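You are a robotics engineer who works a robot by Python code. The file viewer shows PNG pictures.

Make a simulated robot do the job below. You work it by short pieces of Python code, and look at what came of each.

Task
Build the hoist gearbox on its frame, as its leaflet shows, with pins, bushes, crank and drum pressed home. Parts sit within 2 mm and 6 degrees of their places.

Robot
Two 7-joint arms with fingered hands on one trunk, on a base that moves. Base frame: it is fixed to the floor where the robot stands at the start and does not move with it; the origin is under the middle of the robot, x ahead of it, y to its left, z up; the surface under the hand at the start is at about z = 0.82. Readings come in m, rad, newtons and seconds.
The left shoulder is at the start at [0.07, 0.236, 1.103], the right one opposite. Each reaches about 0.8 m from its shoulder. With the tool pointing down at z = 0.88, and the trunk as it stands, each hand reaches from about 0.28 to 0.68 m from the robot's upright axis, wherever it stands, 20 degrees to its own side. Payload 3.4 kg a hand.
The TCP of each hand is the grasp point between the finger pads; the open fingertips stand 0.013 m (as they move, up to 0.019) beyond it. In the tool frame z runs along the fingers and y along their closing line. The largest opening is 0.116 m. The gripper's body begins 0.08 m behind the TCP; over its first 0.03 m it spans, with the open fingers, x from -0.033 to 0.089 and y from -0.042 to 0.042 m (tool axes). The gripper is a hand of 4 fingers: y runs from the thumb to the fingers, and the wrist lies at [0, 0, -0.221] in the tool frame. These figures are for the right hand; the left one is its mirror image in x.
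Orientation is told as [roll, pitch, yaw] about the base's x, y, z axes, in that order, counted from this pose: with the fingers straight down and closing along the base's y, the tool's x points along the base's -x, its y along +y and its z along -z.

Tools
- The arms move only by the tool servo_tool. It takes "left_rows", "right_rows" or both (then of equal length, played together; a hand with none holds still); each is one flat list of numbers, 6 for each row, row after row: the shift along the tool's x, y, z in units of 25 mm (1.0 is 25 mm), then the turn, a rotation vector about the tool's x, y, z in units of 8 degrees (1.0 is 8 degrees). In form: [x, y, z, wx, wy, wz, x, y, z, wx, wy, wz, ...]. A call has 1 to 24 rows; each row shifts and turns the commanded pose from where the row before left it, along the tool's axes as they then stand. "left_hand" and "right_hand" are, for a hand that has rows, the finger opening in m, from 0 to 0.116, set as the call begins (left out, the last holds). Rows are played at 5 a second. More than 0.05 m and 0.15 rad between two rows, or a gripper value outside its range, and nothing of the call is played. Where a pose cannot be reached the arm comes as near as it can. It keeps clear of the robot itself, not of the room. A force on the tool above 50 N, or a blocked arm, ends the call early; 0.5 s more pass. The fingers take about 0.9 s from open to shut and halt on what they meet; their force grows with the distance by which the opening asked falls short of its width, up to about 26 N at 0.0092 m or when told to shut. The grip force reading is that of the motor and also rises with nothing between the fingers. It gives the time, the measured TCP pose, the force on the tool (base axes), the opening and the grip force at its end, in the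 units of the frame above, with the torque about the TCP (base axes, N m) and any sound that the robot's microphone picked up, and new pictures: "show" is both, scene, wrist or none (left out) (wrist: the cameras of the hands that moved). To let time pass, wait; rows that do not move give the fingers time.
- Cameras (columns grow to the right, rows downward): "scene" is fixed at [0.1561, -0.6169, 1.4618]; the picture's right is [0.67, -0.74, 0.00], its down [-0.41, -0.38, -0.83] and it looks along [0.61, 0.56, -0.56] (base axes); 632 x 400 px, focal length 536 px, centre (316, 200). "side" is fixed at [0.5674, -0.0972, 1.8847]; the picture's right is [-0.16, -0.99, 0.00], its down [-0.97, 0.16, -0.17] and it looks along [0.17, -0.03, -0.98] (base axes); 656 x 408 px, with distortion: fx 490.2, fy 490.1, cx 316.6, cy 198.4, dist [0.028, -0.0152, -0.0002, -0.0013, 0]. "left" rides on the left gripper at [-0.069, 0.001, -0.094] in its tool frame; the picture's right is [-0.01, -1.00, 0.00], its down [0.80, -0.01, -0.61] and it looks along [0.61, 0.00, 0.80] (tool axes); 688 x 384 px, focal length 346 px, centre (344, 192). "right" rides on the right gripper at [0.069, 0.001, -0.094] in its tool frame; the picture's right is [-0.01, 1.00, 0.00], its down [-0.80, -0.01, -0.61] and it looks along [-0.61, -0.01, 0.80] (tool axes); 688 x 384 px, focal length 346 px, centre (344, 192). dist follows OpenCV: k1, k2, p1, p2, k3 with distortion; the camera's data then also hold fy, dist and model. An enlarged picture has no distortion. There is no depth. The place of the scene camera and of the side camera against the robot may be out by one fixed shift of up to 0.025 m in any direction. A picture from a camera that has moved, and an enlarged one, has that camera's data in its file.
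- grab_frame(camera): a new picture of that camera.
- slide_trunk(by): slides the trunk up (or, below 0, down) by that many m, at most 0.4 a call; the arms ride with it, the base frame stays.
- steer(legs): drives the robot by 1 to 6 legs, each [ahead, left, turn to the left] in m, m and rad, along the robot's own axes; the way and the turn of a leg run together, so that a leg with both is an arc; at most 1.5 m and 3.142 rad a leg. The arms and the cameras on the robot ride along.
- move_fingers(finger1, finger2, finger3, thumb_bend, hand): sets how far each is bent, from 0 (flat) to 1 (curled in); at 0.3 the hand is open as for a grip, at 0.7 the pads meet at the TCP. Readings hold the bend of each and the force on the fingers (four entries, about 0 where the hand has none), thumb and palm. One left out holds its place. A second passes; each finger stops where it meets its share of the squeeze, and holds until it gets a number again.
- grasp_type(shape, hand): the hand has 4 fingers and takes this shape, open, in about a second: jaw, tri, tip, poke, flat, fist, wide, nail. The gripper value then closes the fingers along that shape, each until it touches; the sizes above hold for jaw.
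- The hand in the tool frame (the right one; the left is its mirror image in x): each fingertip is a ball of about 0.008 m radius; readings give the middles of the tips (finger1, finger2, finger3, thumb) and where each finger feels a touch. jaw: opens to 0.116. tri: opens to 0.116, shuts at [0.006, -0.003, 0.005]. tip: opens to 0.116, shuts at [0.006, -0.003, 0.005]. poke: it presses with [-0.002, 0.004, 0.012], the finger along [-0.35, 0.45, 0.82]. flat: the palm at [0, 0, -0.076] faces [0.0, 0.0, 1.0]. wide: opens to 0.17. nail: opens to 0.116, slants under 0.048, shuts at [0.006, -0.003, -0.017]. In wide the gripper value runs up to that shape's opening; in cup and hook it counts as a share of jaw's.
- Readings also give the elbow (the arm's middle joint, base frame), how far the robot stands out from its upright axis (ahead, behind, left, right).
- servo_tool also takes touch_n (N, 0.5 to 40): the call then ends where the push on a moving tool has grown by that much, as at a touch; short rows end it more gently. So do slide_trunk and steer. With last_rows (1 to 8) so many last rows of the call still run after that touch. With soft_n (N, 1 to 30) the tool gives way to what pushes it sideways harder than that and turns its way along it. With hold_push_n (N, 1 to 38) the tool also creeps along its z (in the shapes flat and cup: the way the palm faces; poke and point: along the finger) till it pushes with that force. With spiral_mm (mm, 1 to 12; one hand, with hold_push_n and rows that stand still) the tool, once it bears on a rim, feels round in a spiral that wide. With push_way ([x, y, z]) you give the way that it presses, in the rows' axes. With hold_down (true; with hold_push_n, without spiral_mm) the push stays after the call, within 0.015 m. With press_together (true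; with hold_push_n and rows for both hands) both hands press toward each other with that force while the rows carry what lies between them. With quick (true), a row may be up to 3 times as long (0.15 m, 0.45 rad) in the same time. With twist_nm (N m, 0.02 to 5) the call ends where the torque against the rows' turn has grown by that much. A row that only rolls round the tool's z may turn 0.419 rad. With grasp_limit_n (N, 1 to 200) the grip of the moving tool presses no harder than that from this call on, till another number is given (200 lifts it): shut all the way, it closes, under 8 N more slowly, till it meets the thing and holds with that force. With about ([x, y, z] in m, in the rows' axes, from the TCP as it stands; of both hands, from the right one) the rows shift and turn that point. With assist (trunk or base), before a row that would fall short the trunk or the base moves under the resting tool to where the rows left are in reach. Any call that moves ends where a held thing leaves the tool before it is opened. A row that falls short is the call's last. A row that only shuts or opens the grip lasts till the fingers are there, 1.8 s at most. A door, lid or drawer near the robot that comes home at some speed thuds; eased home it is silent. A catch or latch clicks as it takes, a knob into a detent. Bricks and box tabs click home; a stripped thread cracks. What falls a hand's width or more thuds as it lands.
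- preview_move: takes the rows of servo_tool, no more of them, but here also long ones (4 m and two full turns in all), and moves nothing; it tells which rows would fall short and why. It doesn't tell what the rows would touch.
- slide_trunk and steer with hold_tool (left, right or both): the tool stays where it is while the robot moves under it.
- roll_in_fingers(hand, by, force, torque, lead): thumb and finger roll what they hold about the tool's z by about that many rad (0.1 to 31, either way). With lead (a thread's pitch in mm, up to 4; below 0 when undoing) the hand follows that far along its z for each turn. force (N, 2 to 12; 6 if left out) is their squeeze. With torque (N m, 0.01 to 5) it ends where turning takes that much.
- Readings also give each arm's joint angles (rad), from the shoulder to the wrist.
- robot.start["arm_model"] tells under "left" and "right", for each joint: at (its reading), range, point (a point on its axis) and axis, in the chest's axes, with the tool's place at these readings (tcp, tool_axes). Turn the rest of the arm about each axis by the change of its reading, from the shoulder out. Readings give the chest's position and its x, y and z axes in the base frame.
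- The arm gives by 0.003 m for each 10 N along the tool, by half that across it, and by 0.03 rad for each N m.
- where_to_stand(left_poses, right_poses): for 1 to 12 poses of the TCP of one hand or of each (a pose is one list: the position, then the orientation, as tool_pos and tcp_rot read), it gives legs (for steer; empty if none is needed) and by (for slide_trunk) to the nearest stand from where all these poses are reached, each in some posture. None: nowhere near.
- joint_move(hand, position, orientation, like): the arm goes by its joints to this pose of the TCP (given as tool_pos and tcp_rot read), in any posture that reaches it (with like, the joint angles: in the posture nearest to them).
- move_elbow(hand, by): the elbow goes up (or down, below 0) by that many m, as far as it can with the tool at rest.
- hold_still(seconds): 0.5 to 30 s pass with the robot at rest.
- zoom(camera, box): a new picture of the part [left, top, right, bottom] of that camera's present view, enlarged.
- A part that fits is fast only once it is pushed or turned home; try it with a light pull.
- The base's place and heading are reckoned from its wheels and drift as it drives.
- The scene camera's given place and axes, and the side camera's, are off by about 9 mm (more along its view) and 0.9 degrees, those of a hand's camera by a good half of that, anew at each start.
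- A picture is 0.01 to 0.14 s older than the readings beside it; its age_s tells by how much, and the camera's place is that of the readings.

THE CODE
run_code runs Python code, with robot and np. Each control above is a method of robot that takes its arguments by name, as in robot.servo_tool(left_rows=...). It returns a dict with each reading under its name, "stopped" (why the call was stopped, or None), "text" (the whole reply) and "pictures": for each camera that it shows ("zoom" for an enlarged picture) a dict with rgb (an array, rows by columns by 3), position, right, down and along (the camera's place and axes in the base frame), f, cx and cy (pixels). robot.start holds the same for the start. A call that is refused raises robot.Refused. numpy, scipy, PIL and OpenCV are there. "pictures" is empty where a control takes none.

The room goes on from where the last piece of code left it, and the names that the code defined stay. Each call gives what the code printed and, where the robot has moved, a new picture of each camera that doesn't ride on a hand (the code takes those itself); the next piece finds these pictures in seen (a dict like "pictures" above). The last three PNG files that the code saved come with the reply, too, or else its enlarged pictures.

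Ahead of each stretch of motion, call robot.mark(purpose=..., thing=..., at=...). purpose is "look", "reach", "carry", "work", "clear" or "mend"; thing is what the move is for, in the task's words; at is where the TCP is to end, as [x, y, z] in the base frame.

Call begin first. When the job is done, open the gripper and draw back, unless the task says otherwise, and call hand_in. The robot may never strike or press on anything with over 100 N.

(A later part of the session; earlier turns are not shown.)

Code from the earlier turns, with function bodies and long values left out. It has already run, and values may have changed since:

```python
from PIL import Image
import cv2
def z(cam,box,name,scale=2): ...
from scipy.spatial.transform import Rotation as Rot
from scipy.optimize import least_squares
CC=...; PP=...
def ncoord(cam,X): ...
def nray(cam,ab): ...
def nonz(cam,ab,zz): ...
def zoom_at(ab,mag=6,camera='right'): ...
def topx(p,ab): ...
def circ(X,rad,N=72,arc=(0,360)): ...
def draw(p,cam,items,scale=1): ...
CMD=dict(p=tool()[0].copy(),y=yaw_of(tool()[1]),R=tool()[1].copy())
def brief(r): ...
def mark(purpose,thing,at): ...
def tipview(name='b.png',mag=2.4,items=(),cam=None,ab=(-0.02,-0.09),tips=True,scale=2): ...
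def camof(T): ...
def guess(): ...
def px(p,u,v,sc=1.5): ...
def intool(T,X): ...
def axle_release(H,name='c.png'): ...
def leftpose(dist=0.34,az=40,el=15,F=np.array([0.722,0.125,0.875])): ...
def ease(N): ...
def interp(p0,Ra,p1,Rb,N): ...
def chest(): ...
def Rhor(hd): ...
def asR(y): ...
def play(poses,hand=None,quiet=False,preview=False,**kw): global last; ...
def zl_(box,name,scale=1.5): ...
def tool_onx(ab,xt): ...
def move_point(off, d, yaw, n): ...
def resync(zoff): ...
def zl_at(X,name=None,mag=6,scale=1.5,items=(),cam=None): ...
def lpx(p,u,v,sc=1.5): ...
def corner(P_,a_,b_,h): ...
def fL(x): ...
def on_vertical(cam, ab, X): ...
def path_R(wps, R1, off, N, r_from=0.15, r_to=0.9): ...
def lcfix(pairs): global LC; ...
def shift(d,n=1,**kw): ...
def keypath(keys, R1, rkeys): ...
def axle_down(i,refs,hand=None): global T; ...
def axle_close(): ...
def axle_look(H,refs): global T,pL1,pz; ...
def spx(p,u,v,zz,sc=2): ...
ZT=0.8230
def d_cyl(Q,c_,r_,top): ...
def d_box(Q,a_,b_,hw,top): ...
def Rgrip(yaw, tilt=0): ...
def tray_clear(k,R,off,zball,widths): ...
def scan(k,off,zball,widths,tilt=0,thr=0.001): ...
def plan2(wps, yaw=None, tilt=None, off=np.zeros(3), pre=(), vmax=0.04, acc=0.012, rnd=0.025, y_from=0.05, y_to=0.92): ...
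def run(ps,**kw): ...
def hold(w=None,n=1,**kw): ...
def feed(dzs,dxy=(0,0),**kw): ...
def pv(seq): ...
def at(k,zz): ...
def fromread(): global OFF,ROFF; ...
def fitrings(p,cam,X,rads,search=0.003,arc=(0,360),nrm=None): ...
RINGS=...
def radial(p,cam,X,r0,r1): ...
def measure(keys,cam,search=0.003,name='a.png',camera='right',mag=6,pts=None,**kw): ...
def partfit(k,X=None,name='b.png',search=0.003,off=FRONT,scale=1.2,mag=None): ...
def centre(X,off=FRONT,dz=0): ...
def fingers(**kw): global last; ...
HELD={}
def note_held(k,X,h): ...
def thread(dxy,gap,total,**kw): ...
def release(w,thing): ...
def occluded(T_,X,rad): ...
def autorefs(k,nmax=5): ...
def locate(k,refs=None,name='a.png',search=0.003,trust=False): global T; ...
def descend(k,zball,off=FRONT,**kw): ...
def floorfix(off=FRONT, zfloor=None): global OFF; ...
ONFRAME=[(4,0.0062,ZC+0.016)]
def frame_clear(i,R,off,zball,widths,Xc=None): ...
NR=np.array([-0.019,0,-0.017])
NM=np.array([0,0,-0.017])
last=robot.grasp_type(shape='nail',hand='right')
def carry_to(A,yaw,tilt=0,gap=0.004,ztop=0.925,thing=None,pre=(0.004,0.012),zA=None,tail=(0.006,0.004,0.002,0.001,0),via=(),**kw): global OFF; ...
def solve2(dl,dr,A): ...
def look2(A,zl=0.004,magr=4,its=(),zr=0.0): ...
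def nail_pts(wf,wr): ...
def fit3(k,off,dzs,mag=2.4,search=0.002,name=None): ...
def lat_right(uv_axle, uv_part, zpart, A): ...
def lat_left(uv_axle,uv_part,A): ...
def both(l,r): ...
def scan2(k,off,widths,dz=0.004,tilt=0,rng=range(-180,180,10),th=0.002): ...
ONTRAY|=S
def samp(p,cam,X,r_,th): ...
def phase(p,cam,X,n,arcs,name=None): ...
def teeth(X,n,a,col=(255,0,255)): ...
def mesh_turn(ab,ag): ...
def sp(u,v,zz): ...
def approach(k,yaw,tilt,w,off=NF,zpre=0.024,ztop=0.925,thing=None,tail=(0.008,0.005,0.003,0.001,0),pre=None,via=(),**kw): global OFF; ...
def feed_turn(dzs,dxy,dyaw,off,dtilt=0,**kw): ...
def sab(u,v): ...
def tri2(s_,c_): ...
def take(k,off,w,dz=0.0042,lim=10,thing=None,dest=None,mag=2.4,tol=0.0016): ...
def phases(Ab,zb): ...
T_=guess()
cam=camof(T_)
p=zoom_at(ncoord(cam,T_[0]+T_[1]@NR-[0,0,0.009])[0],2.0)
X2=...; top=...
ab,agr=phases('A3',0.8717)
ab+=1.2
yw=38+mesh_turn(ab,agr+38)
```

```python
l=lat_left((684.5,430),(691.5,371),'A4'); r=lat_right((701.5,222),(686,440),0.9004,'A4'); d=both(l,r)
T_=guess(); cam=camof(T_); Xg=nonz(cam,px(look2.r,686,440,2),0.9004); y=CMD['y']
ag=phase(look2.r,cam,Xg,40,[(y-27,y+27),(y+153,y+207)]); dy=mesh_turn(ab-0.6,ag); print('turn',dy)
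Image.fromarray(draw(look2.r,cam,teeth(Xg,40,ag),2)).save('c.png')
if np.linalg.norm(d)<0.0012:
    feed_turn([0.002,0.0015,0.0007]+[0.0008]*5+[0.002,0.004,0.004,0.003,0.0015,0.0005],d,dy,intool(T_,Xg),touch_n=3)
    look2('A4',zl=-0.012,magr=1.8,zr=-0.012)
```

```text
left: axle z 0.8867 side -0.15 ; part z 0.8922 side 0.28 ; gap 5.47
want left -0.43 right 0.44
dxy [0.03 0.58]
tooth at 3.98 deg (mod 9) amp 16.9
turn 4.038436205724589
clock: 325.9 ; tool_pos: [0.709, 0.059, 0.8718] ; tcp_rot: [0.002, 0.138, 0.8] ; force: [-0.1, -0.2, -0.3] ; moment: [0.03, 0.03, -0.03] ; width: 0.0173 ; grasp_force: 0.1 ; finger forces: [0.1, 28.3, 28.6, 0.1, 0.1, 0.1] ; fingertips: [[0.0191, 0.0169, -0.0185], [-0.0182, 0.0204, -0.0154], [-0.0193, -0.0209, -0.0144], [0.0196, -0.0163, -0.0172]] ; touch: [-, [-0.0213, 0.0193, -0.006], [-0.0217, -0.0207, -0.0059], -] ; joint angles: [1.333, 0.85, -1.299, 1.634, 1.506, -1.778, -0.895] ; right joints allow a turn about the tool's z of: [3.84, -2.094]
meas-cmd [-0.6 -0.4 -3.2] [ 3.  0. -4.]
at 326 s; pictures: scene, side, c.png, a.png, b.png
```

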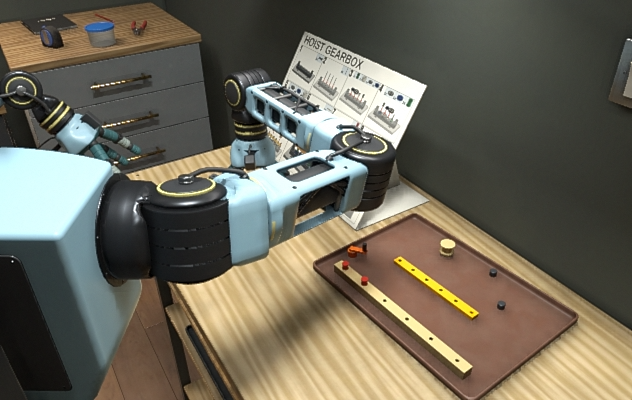

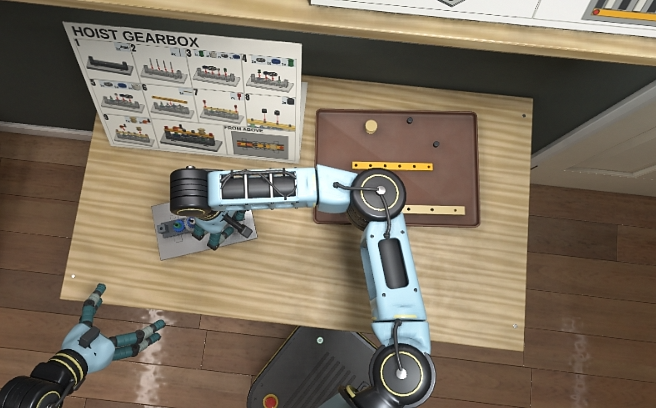

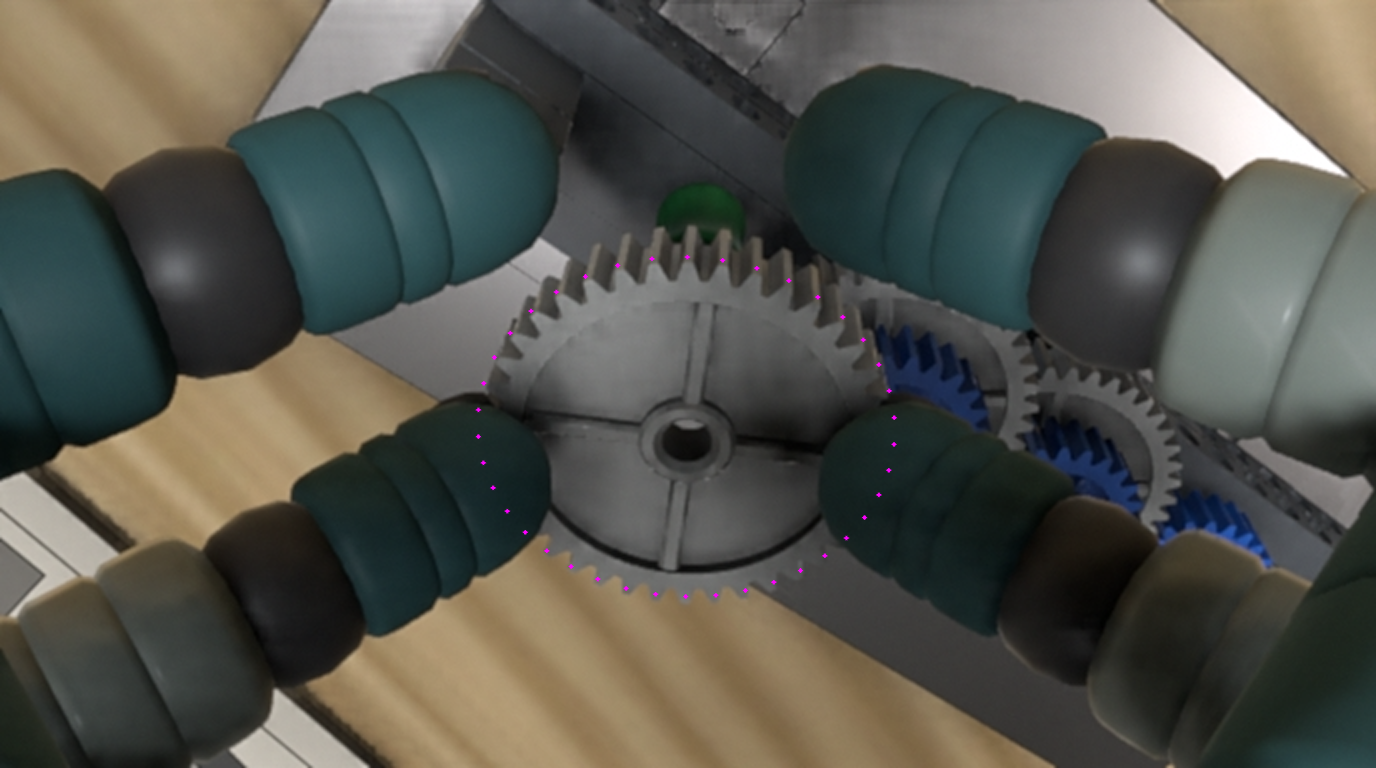

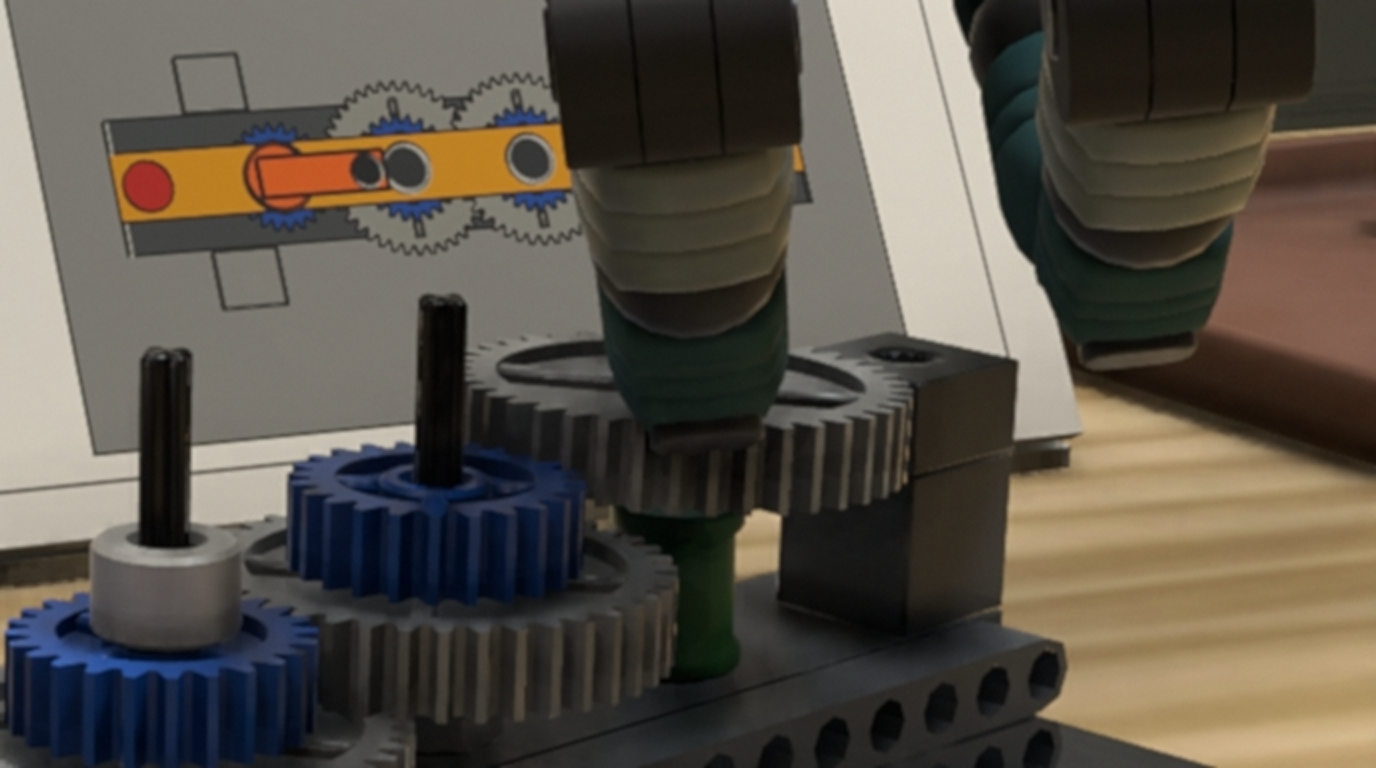

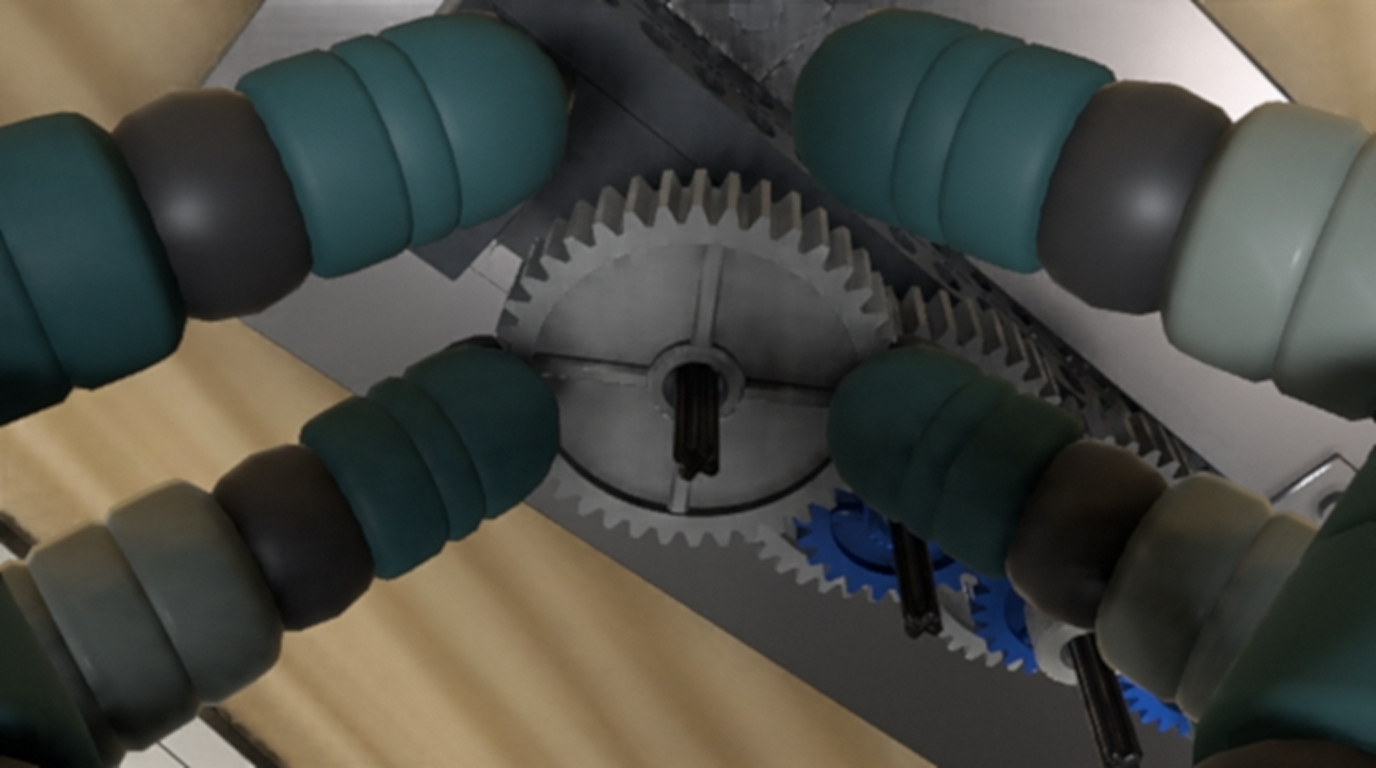

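```python
mark('clear','big gear',CMD['p']+[0,0,0.04]); hold(0.036,n=1,grasp_limit_n=10,quiet=True)
ONFRAME.append((4,0.021,0.8717))
PP['beam']=(PP['b3']+PP['b4'])/2; u=PP['b5']-PP['b1']; BY=np.degrees(np.arctan2(u[1],u[0]))+180; print(BY)
OFFT=np.array([-0.0028,-0.0012,-0.0026])
approach('beam',BY,0,0.015,NM,thing='yellow beam',zpre=0.024,pre=(0.004,0.012,0.024)) if False else approach('beam',BY,0,0.015,NM,thing='yellow beam',zpre=0.024)
zl_at(at('A3',0.866),'c.png',4,2)
tipview('b.png',mag=1,cam=camof(guess()),ab=(0,0),tips=False,items=[(PP['b%d'%i],.0033,(255,0,255)) for i in range(1,7)]);
```

```text
meas-cmd [-1.7 -0.5 -3.5] [ 3.  0. -4.]
78.65295258654298
21 rows
meas-cmd [-2.6 -2.1 -3. ] [-2.  0. -8.]
OFF [-2.39 -1.48 -2.86] [1.244, 1.95, -1.492, 1.864, 1.618, -1.321, -2.314]
at 335 s; pictures: scene, side, c.png, b.png
```

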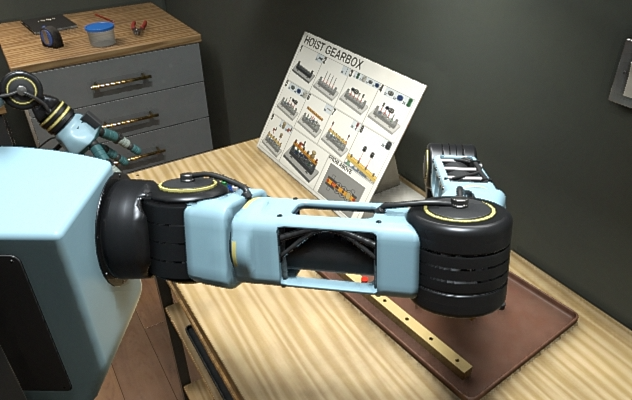

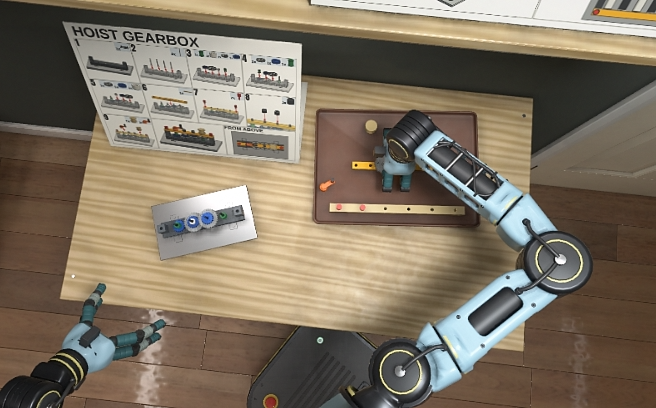

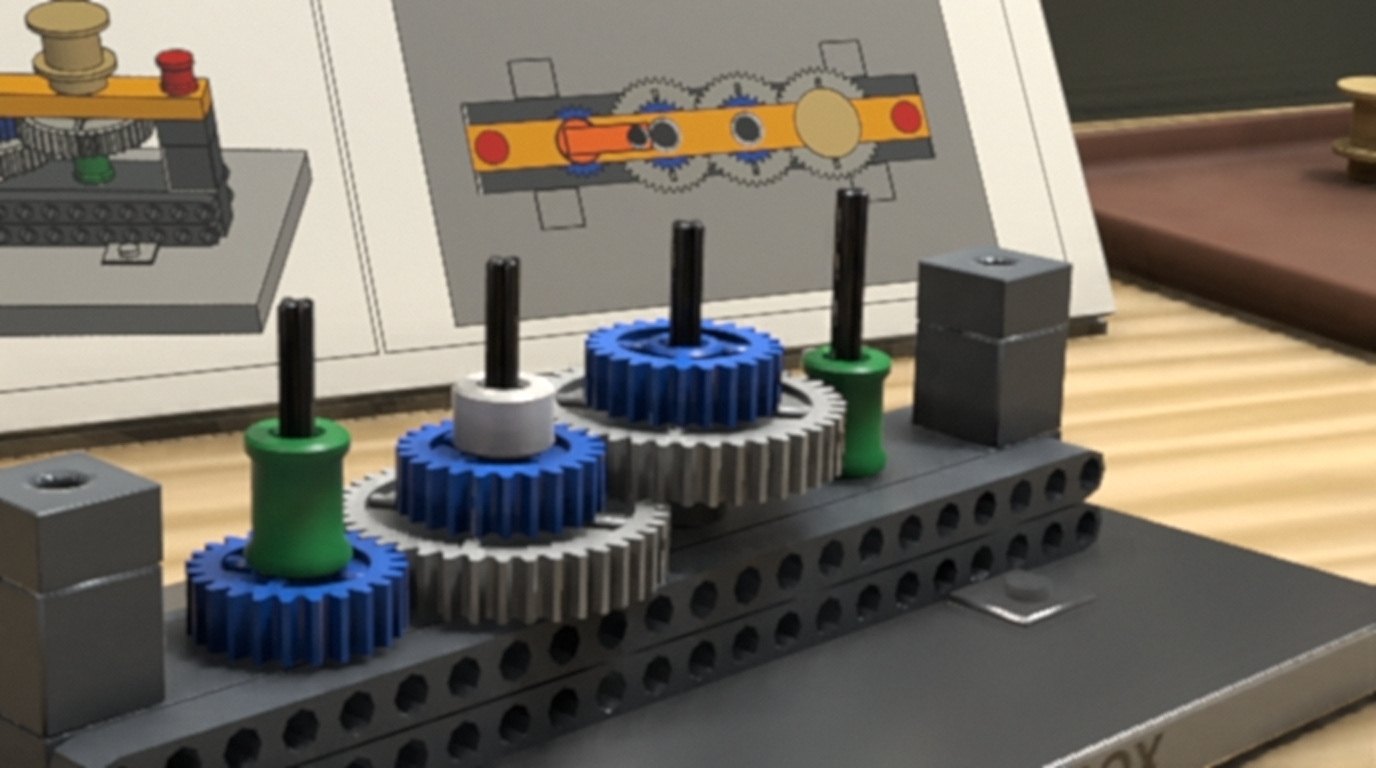

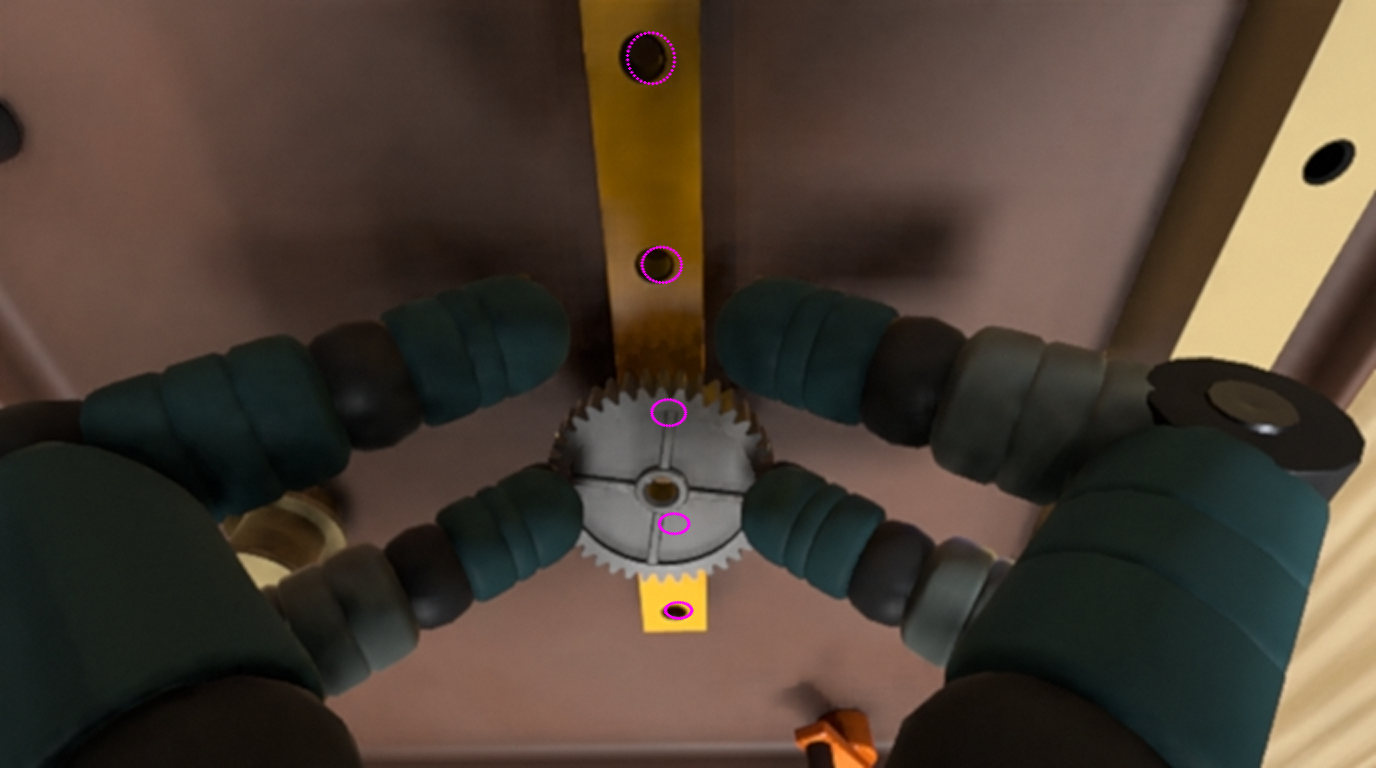

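```python
brief(last); ONFRAME.pop()
T_=guess(); cam=camof(T_); p=zoom_at(ncoord(cam,T_[0]+T_[1]@(NR+[0,0,0.009]))[0],2.0)
Rg=Rgrip(CMD['y'],0)@Rgrip(0,-8).T@Rgrip(0,0)   # placeholder
Image.fromarray(cv2.resize(p['rgb'],None,fx=2,fy=2,interpolation=cv2.INTER_CUBIC)).save('a.png')
z('scene',[380,190,580,320],'b.png',2);
```

```text
clock: 332.4 ; tool_pos: [0.7722, -0.304, 0.8382] ; tcp_rot: [0.0, 0.002, 1.365] ; force: [-0.1, 0.9, 0.2] ; moment: [0.0, 0.03, 0.02] ; width: 0.0261 ; grasp_force: 10.2 ; finger forces: [0.0, 5.7, 5.5, 0.1, 0.0, 0.0] ; fingertips: [[0.0187, 0.016, -0.02], [-0.0186, 0.0208, -0.0186], [-0.0193, -0.0213, -0.0173], [0.0194, -0.019, -0.0187]] ; touch: [-, [-0.021, 0.0194, -0.0104], [-0.0217, -0.0204, -0.0104], -] ; joint angles: [1.244, 1.95, -1.492, 1.864, 1.618, -1.321, -2.314] ; right joints allow a turn about the tool's z of: [5.236, -0.698]
at 338 s; pictures: a.png, b.png
```

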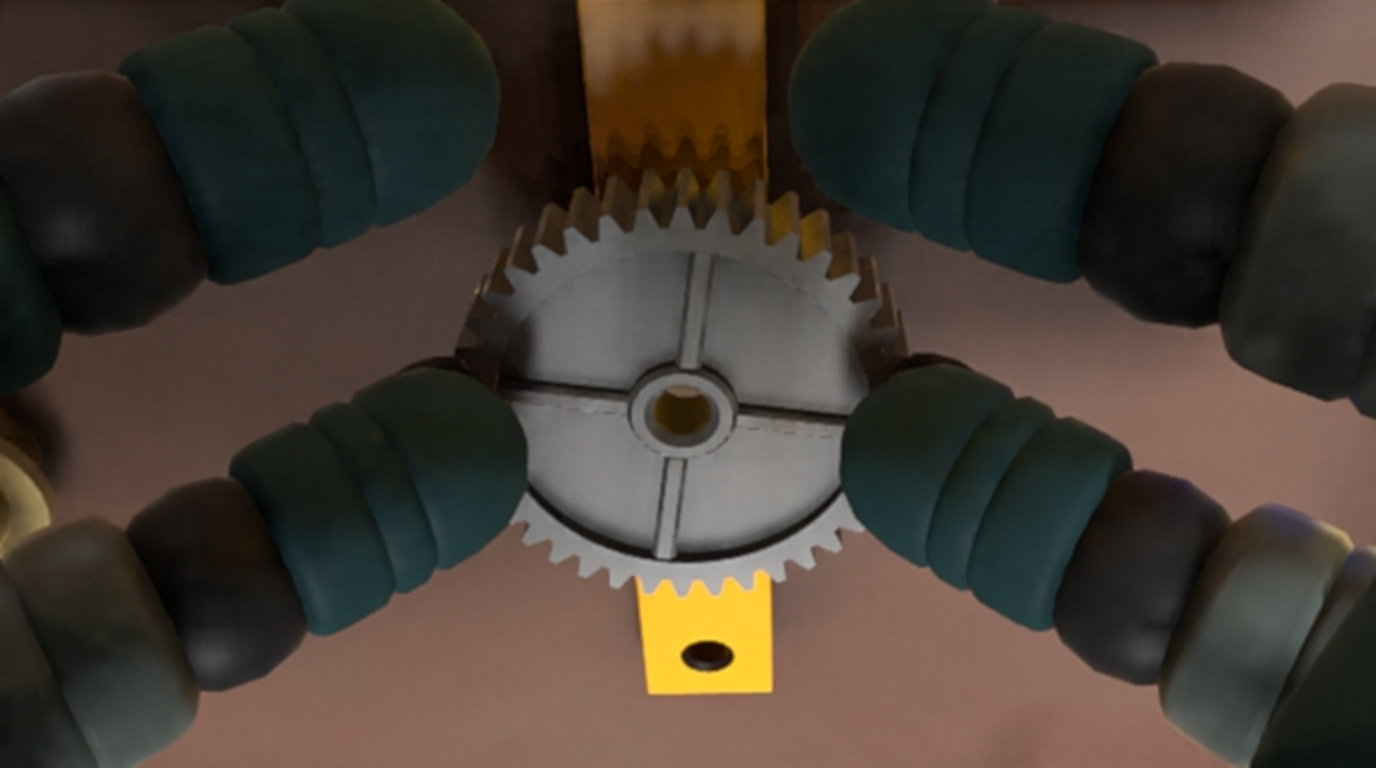

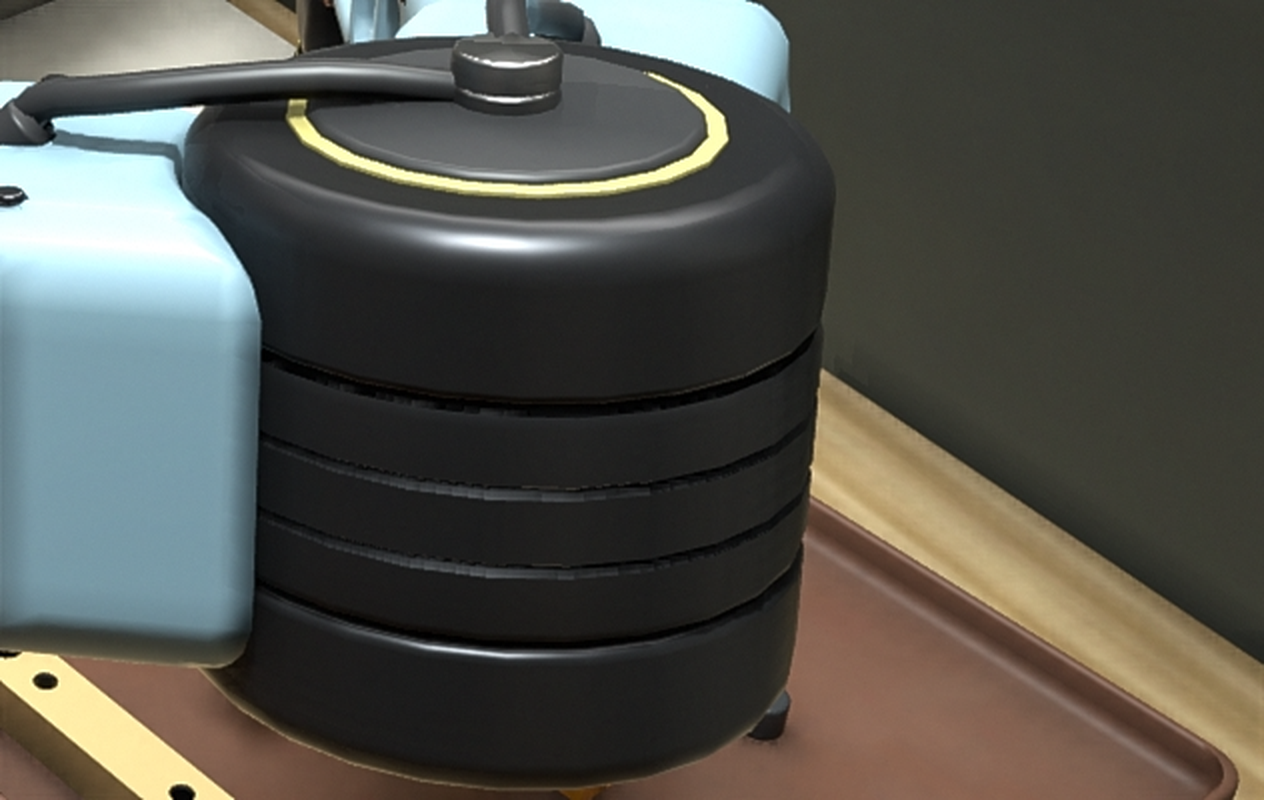

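```python
MEND=False
def mark(purpose,thing,at): robot.mark(purpose='mend' if MEND else purpose,thing=thing,at=[round(float(v),4) for v in at])
MEND=True
HELD.update(k='big2',top=np.array([-0.0203,-0.0002,-0.0115]),h=0.008)
OFFF=np.array([0.0008,-0.0012,-0.0031])
carry_to('A4',46,tilt=-8,gap=0.005,thing='big gear',pre=(0.005,))
look2('A4',magr=1.8,zl=0.004)
```

```text
20 rows
clock: 342.8 ; tool_pos: [0.7059, 0.0584, 0.891] ; tcp_rot: [0.003, 0.142, 0.799] ; force: [0.2, -0.8, 1.1] ; moment: [-0.03, 0.02, -0.01] ; width: 0.0152 ; grasp_force: 0.1 ; finger forces: [0.0, 0.1, 0.0, 0.1, 0.1, 0.0] ; fingertips: [[0.0195, 0.0154, -0.0171], [-0.0191, 0.0145, -0.0173], [-0.0195, -0.015, -0.0176], [0.0186, -0.0149, -0.018]] ; joint angles: [1.41, 0.857, -1.333, 1.641, 1.564, -1.801, -0.881] ; right joints allow a turn about the tool's z of: [3.84, -2.094]
meas-cmd [-2.6 -0.5 -3.5] [ 0.  4. -4.]
OFF [-1.21 -0.43 -3.39]
at 343 s; pictures: scene, side, a.png, b.png
```

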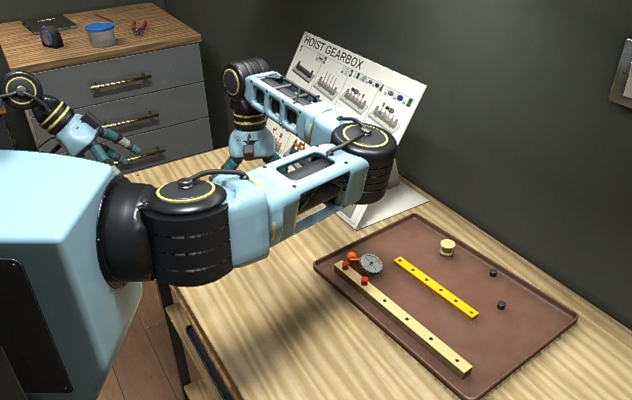

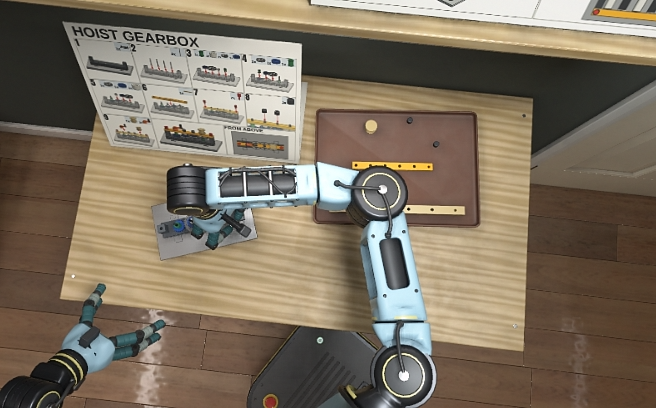

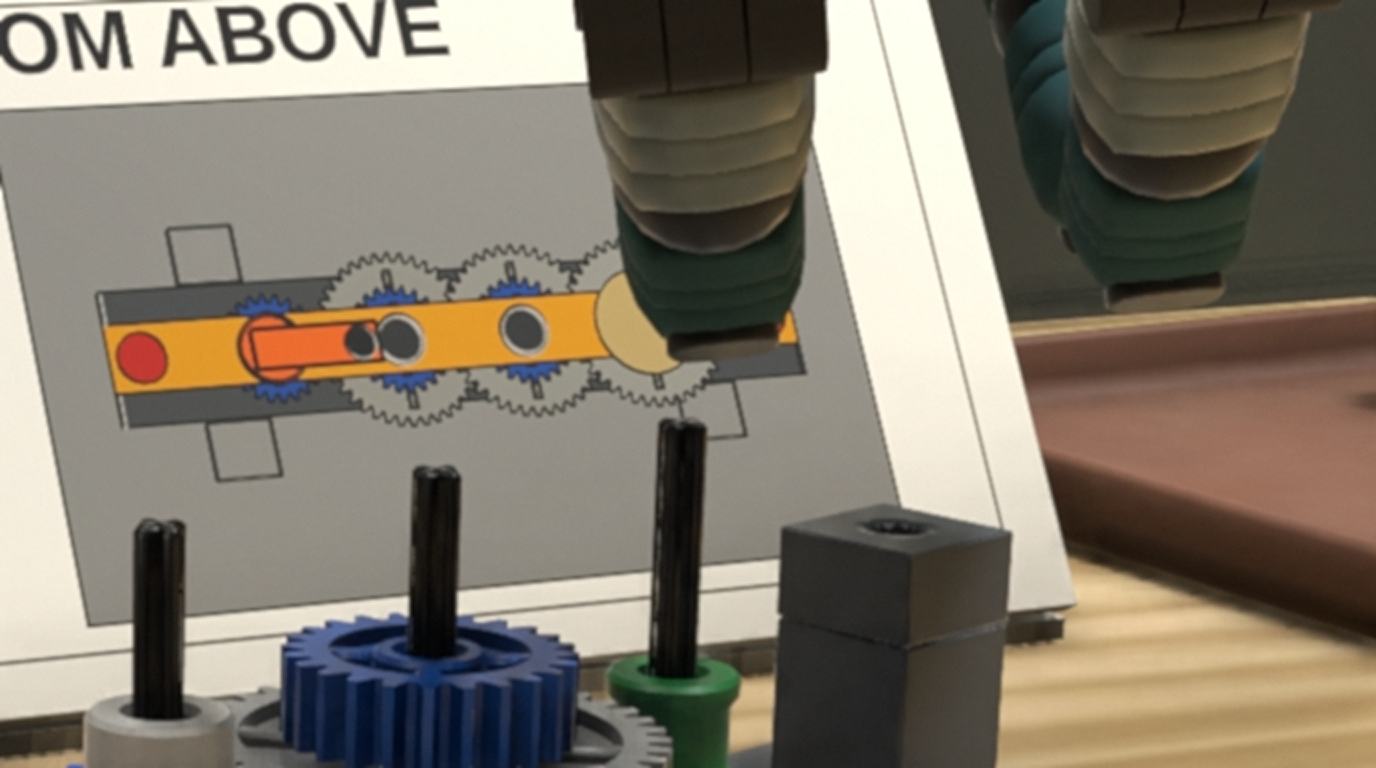

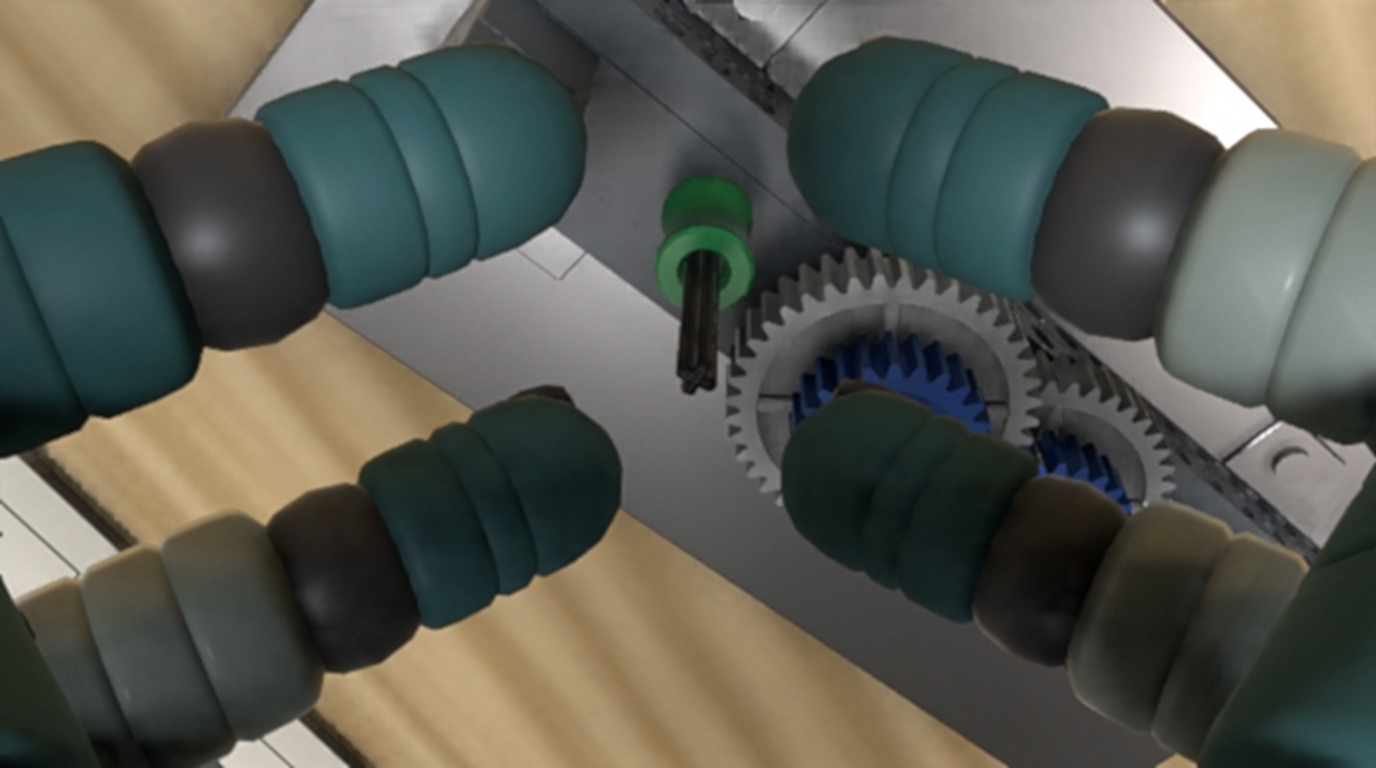

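```python
pz1=z('scene',[320,230,420,295],'a.png',2); pz2=z('side',[305,150,425,230],'b.png',2); pz3=z('scene',[305,205,590,400],'c.png',2)
```

```text
at 343 s; pictures: a.png, b.png, c.png
```

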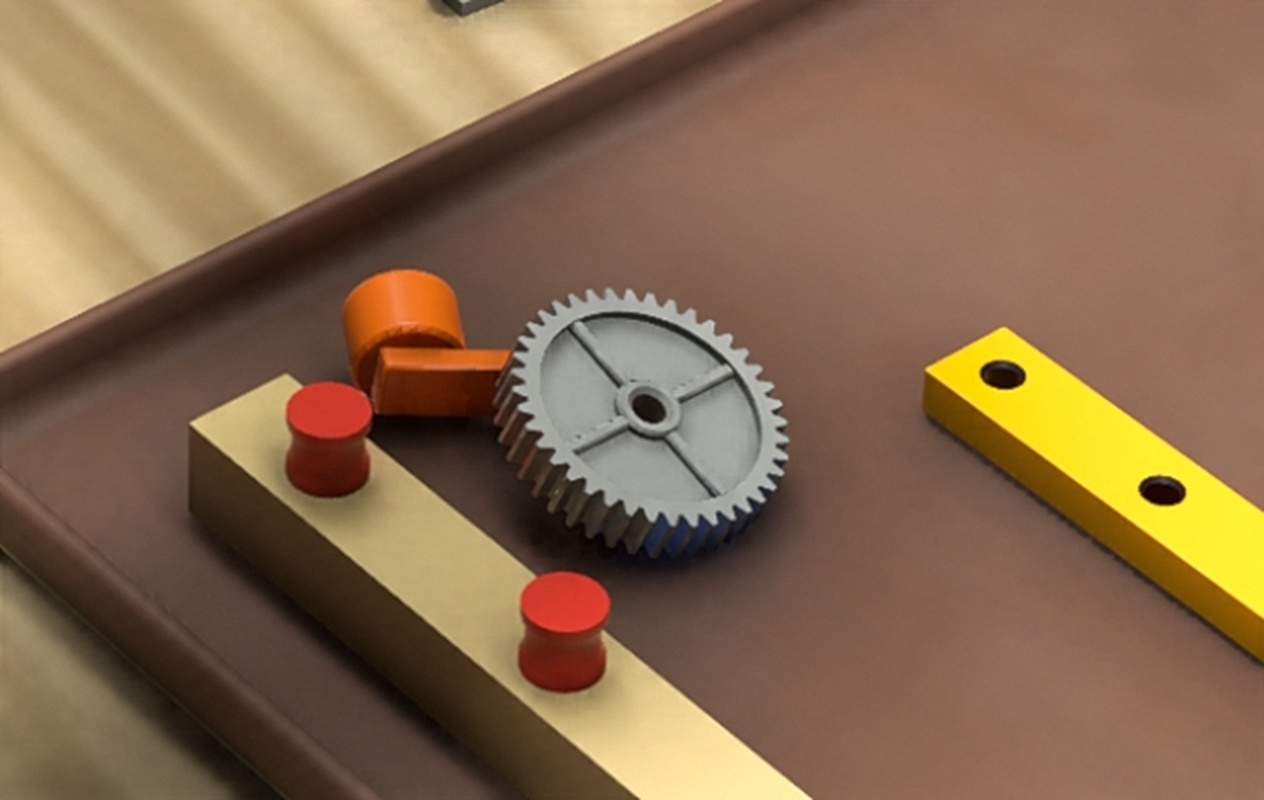

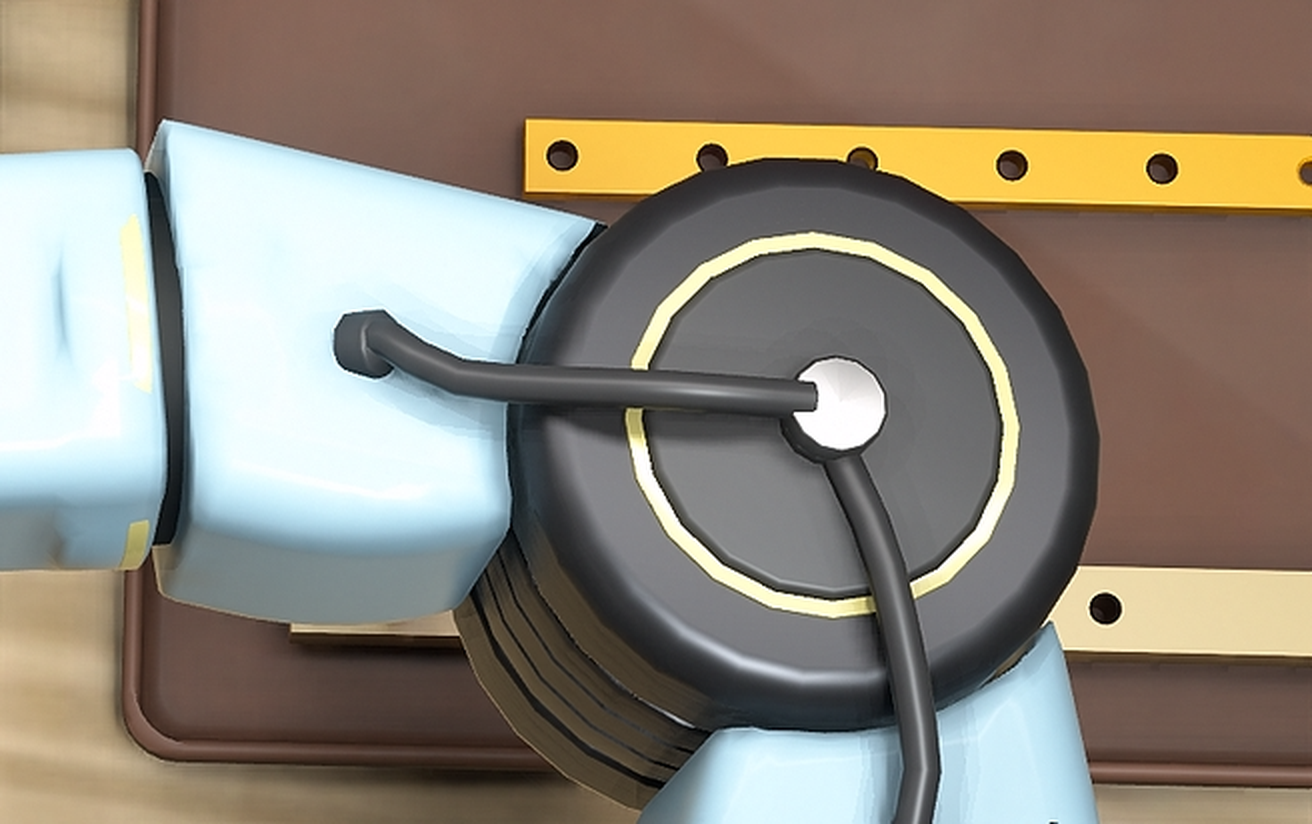

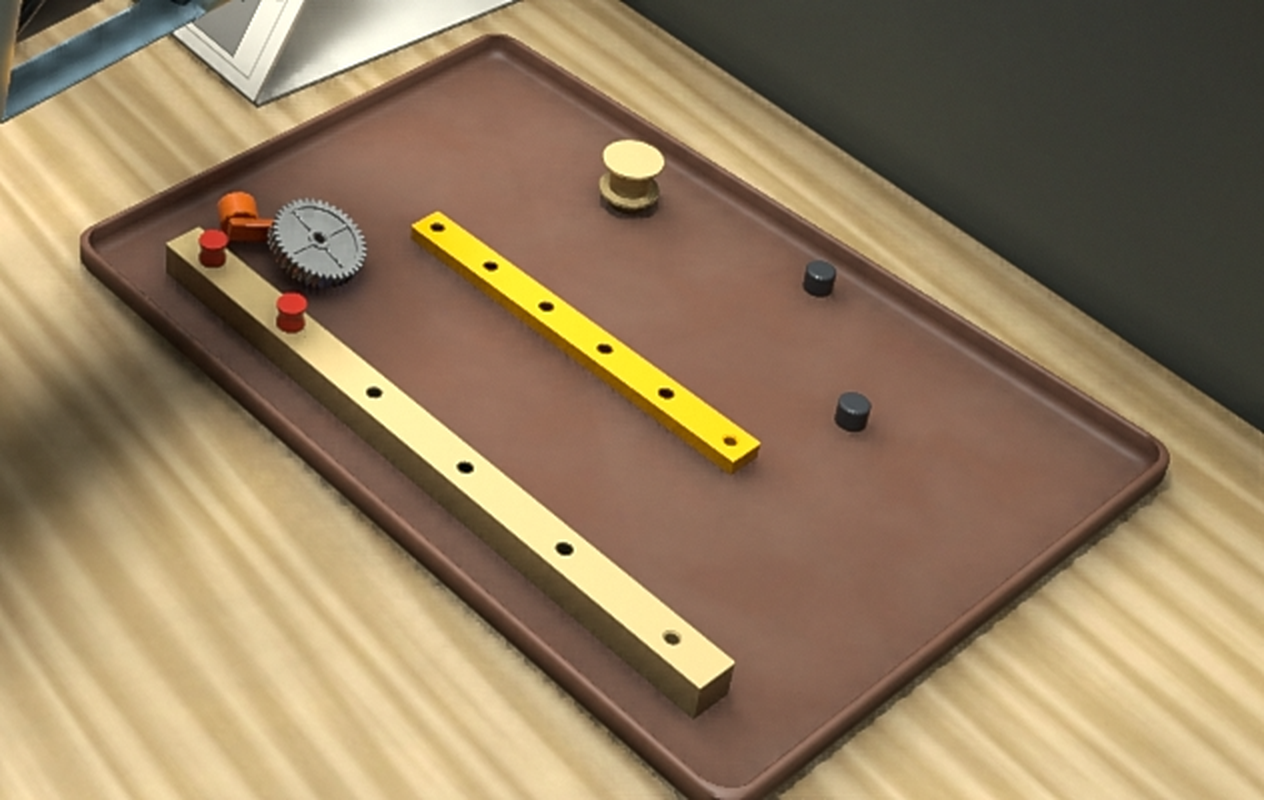

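```python
SCN=CC['scene']
refs={'b1':(1003,375),'b2':(1162,490),'pin1':(328,410),'pin2':(565,602)}
e=[]
for k,uv in refs.items():
    X=nonz(SCN,px(pz1,*uv,2),PP[k][2]); print(k,((X-PP[k])*1e3).round(2)); e.append(X-PP[k])
SCN=(SCN[0],SCN[1]-np.mean(e,0))
def Rn(a): return Rot.from_rotvec([a[0],a[1],0]).as_matrix()
def circ3(X,Rm,rad,N=60): return np.array(X)+circ([0,0,0],rad,N)@Rm.T
def draw3(p,cam,curves,scale=2,col=(255,0,255)):
    im=cv2.resize(p['rgb'],None,fx=scale,fy=scale,interpolation=cv2.INTER_CUBIC).copy()
    for Q in curves:
        for u,v in (topx(p,ncoord(cam,Q))+0.5)*scale-0.5:
            if abs(u)<5000 and abs(v)<5000: cv2.circle(im,(int(round(u*16)),int(round(v*16))),20,col,-1,cv2.LINE_AA,4)
    return im
def ring_res(cam,abs_,X,Rm,rad):
    n=Rm[:,2]; out=[]
    for ab_ in abs_:
        o,dd=nray(cam,ab_); Q=o+dd*((X-o)@n)/(dd@n); out.append(np.linalg.norm(Q-X)-rad)
    return np.array(out)
ring=[px(pz1,*uv,2) for uv in [(540,375),(548,340),(578,319),(620,312),(680,326),(735,368),(761,420),(757,462),(718,497),(680,501),(620,486),(570,447),(548,410)]]
ctr=px(pz1,648,404,2)
def f(x):
    X=x[:3]; Rm=Rn(x[3:]); low=(circ3(X-Rm[:,2]*0.008,Rm,0.0196,120))[:,2].min()
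    return np.concatenate([ring_res(SCN,ring,X,Rm,0.0169)/0.0002,(ncoord(SCN,X)[0]-ctr)/0.0002,[(low-ZT)/0.0001]])
for a0 in ([0.4,0],[0,0.4],[0,-0.4],[-0.4,0]):
    s=least_squares(f,[0.73,-0.19,0.838]+a0,x_scale=[1e-3]*3+[.05]*2); n=Rn(s.x[3:])[:,2]; print(s.x.round(4),round(s.cost,1),n.round(3),'tilt',np.degrees(np.arccos(n[2])).round(1),'heading',np.degrees(np.arctan2(n[1],n[0])).round(1))
    if a0==[0.4,0]: GX,GR=s.x[:3],Rn(s.x[3:])
Image.fromarray(draw3(pz1,SCN,[circ3(GX,GR,0.0169),circ3(GX,GR,0.021),circ3(GX-GR[:,2]*0.008,GR,0.021)])).save('a.png')
for nm,uv,zz in (('hub top face',(403,362),0.831),('arm top near corner',(381,348),0.833),('arm floor near corner',(377,414),0.823),('arm floor far',(493,416),0.823),('hub back top',(403,270),0.838)):
    print(nm,nonz(SCN,px(pz1,*uv,2),zz).round(4))
```

```text
b1 [-0.09 -0.21  0.  ]
b2 [-0.08 -0.03  0.  ]
pin1 [0.11 0.12 0.  ]
pin2 [0.1 0.  0. ]
[ 0.7434 -0.1946  0.8374  0.3556  0.0751] 6.6 [ 0.073 -0.348  0.935] tilt 20.8 heading -78.1
[ 0.7434 -0.1946  0.8374  0.3556  0.0751] 6.6 [ 0.073 -0.348  0.935] tilt 20.8 heading -78.1
[ 0.7434 -0.1946  0.8374  0.3556  0.0751] 6.6 [ 0.073 -0.348  0.935] tilt 20.8 heading -78.1
[ 0.7434 -0.1946  0.8374  0.3556  0.0751] 6.6 [ 0.073 -0.348  0.935] tilt 20.8 heading -78.1
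hub top face [ 0.7339 -0.1573  0.831 ]
arm top near corner [ 0.7324 -0.1544  0.833 ]
arm floor near corner [ 0.7299 -0.1559  0.823 ]
arm floor far [ 0.7406 -0.1689  0.823 ]
hub back top [ 0.7435 -0.1493  0.838 ]
at 343 s; pictures: a.png
```

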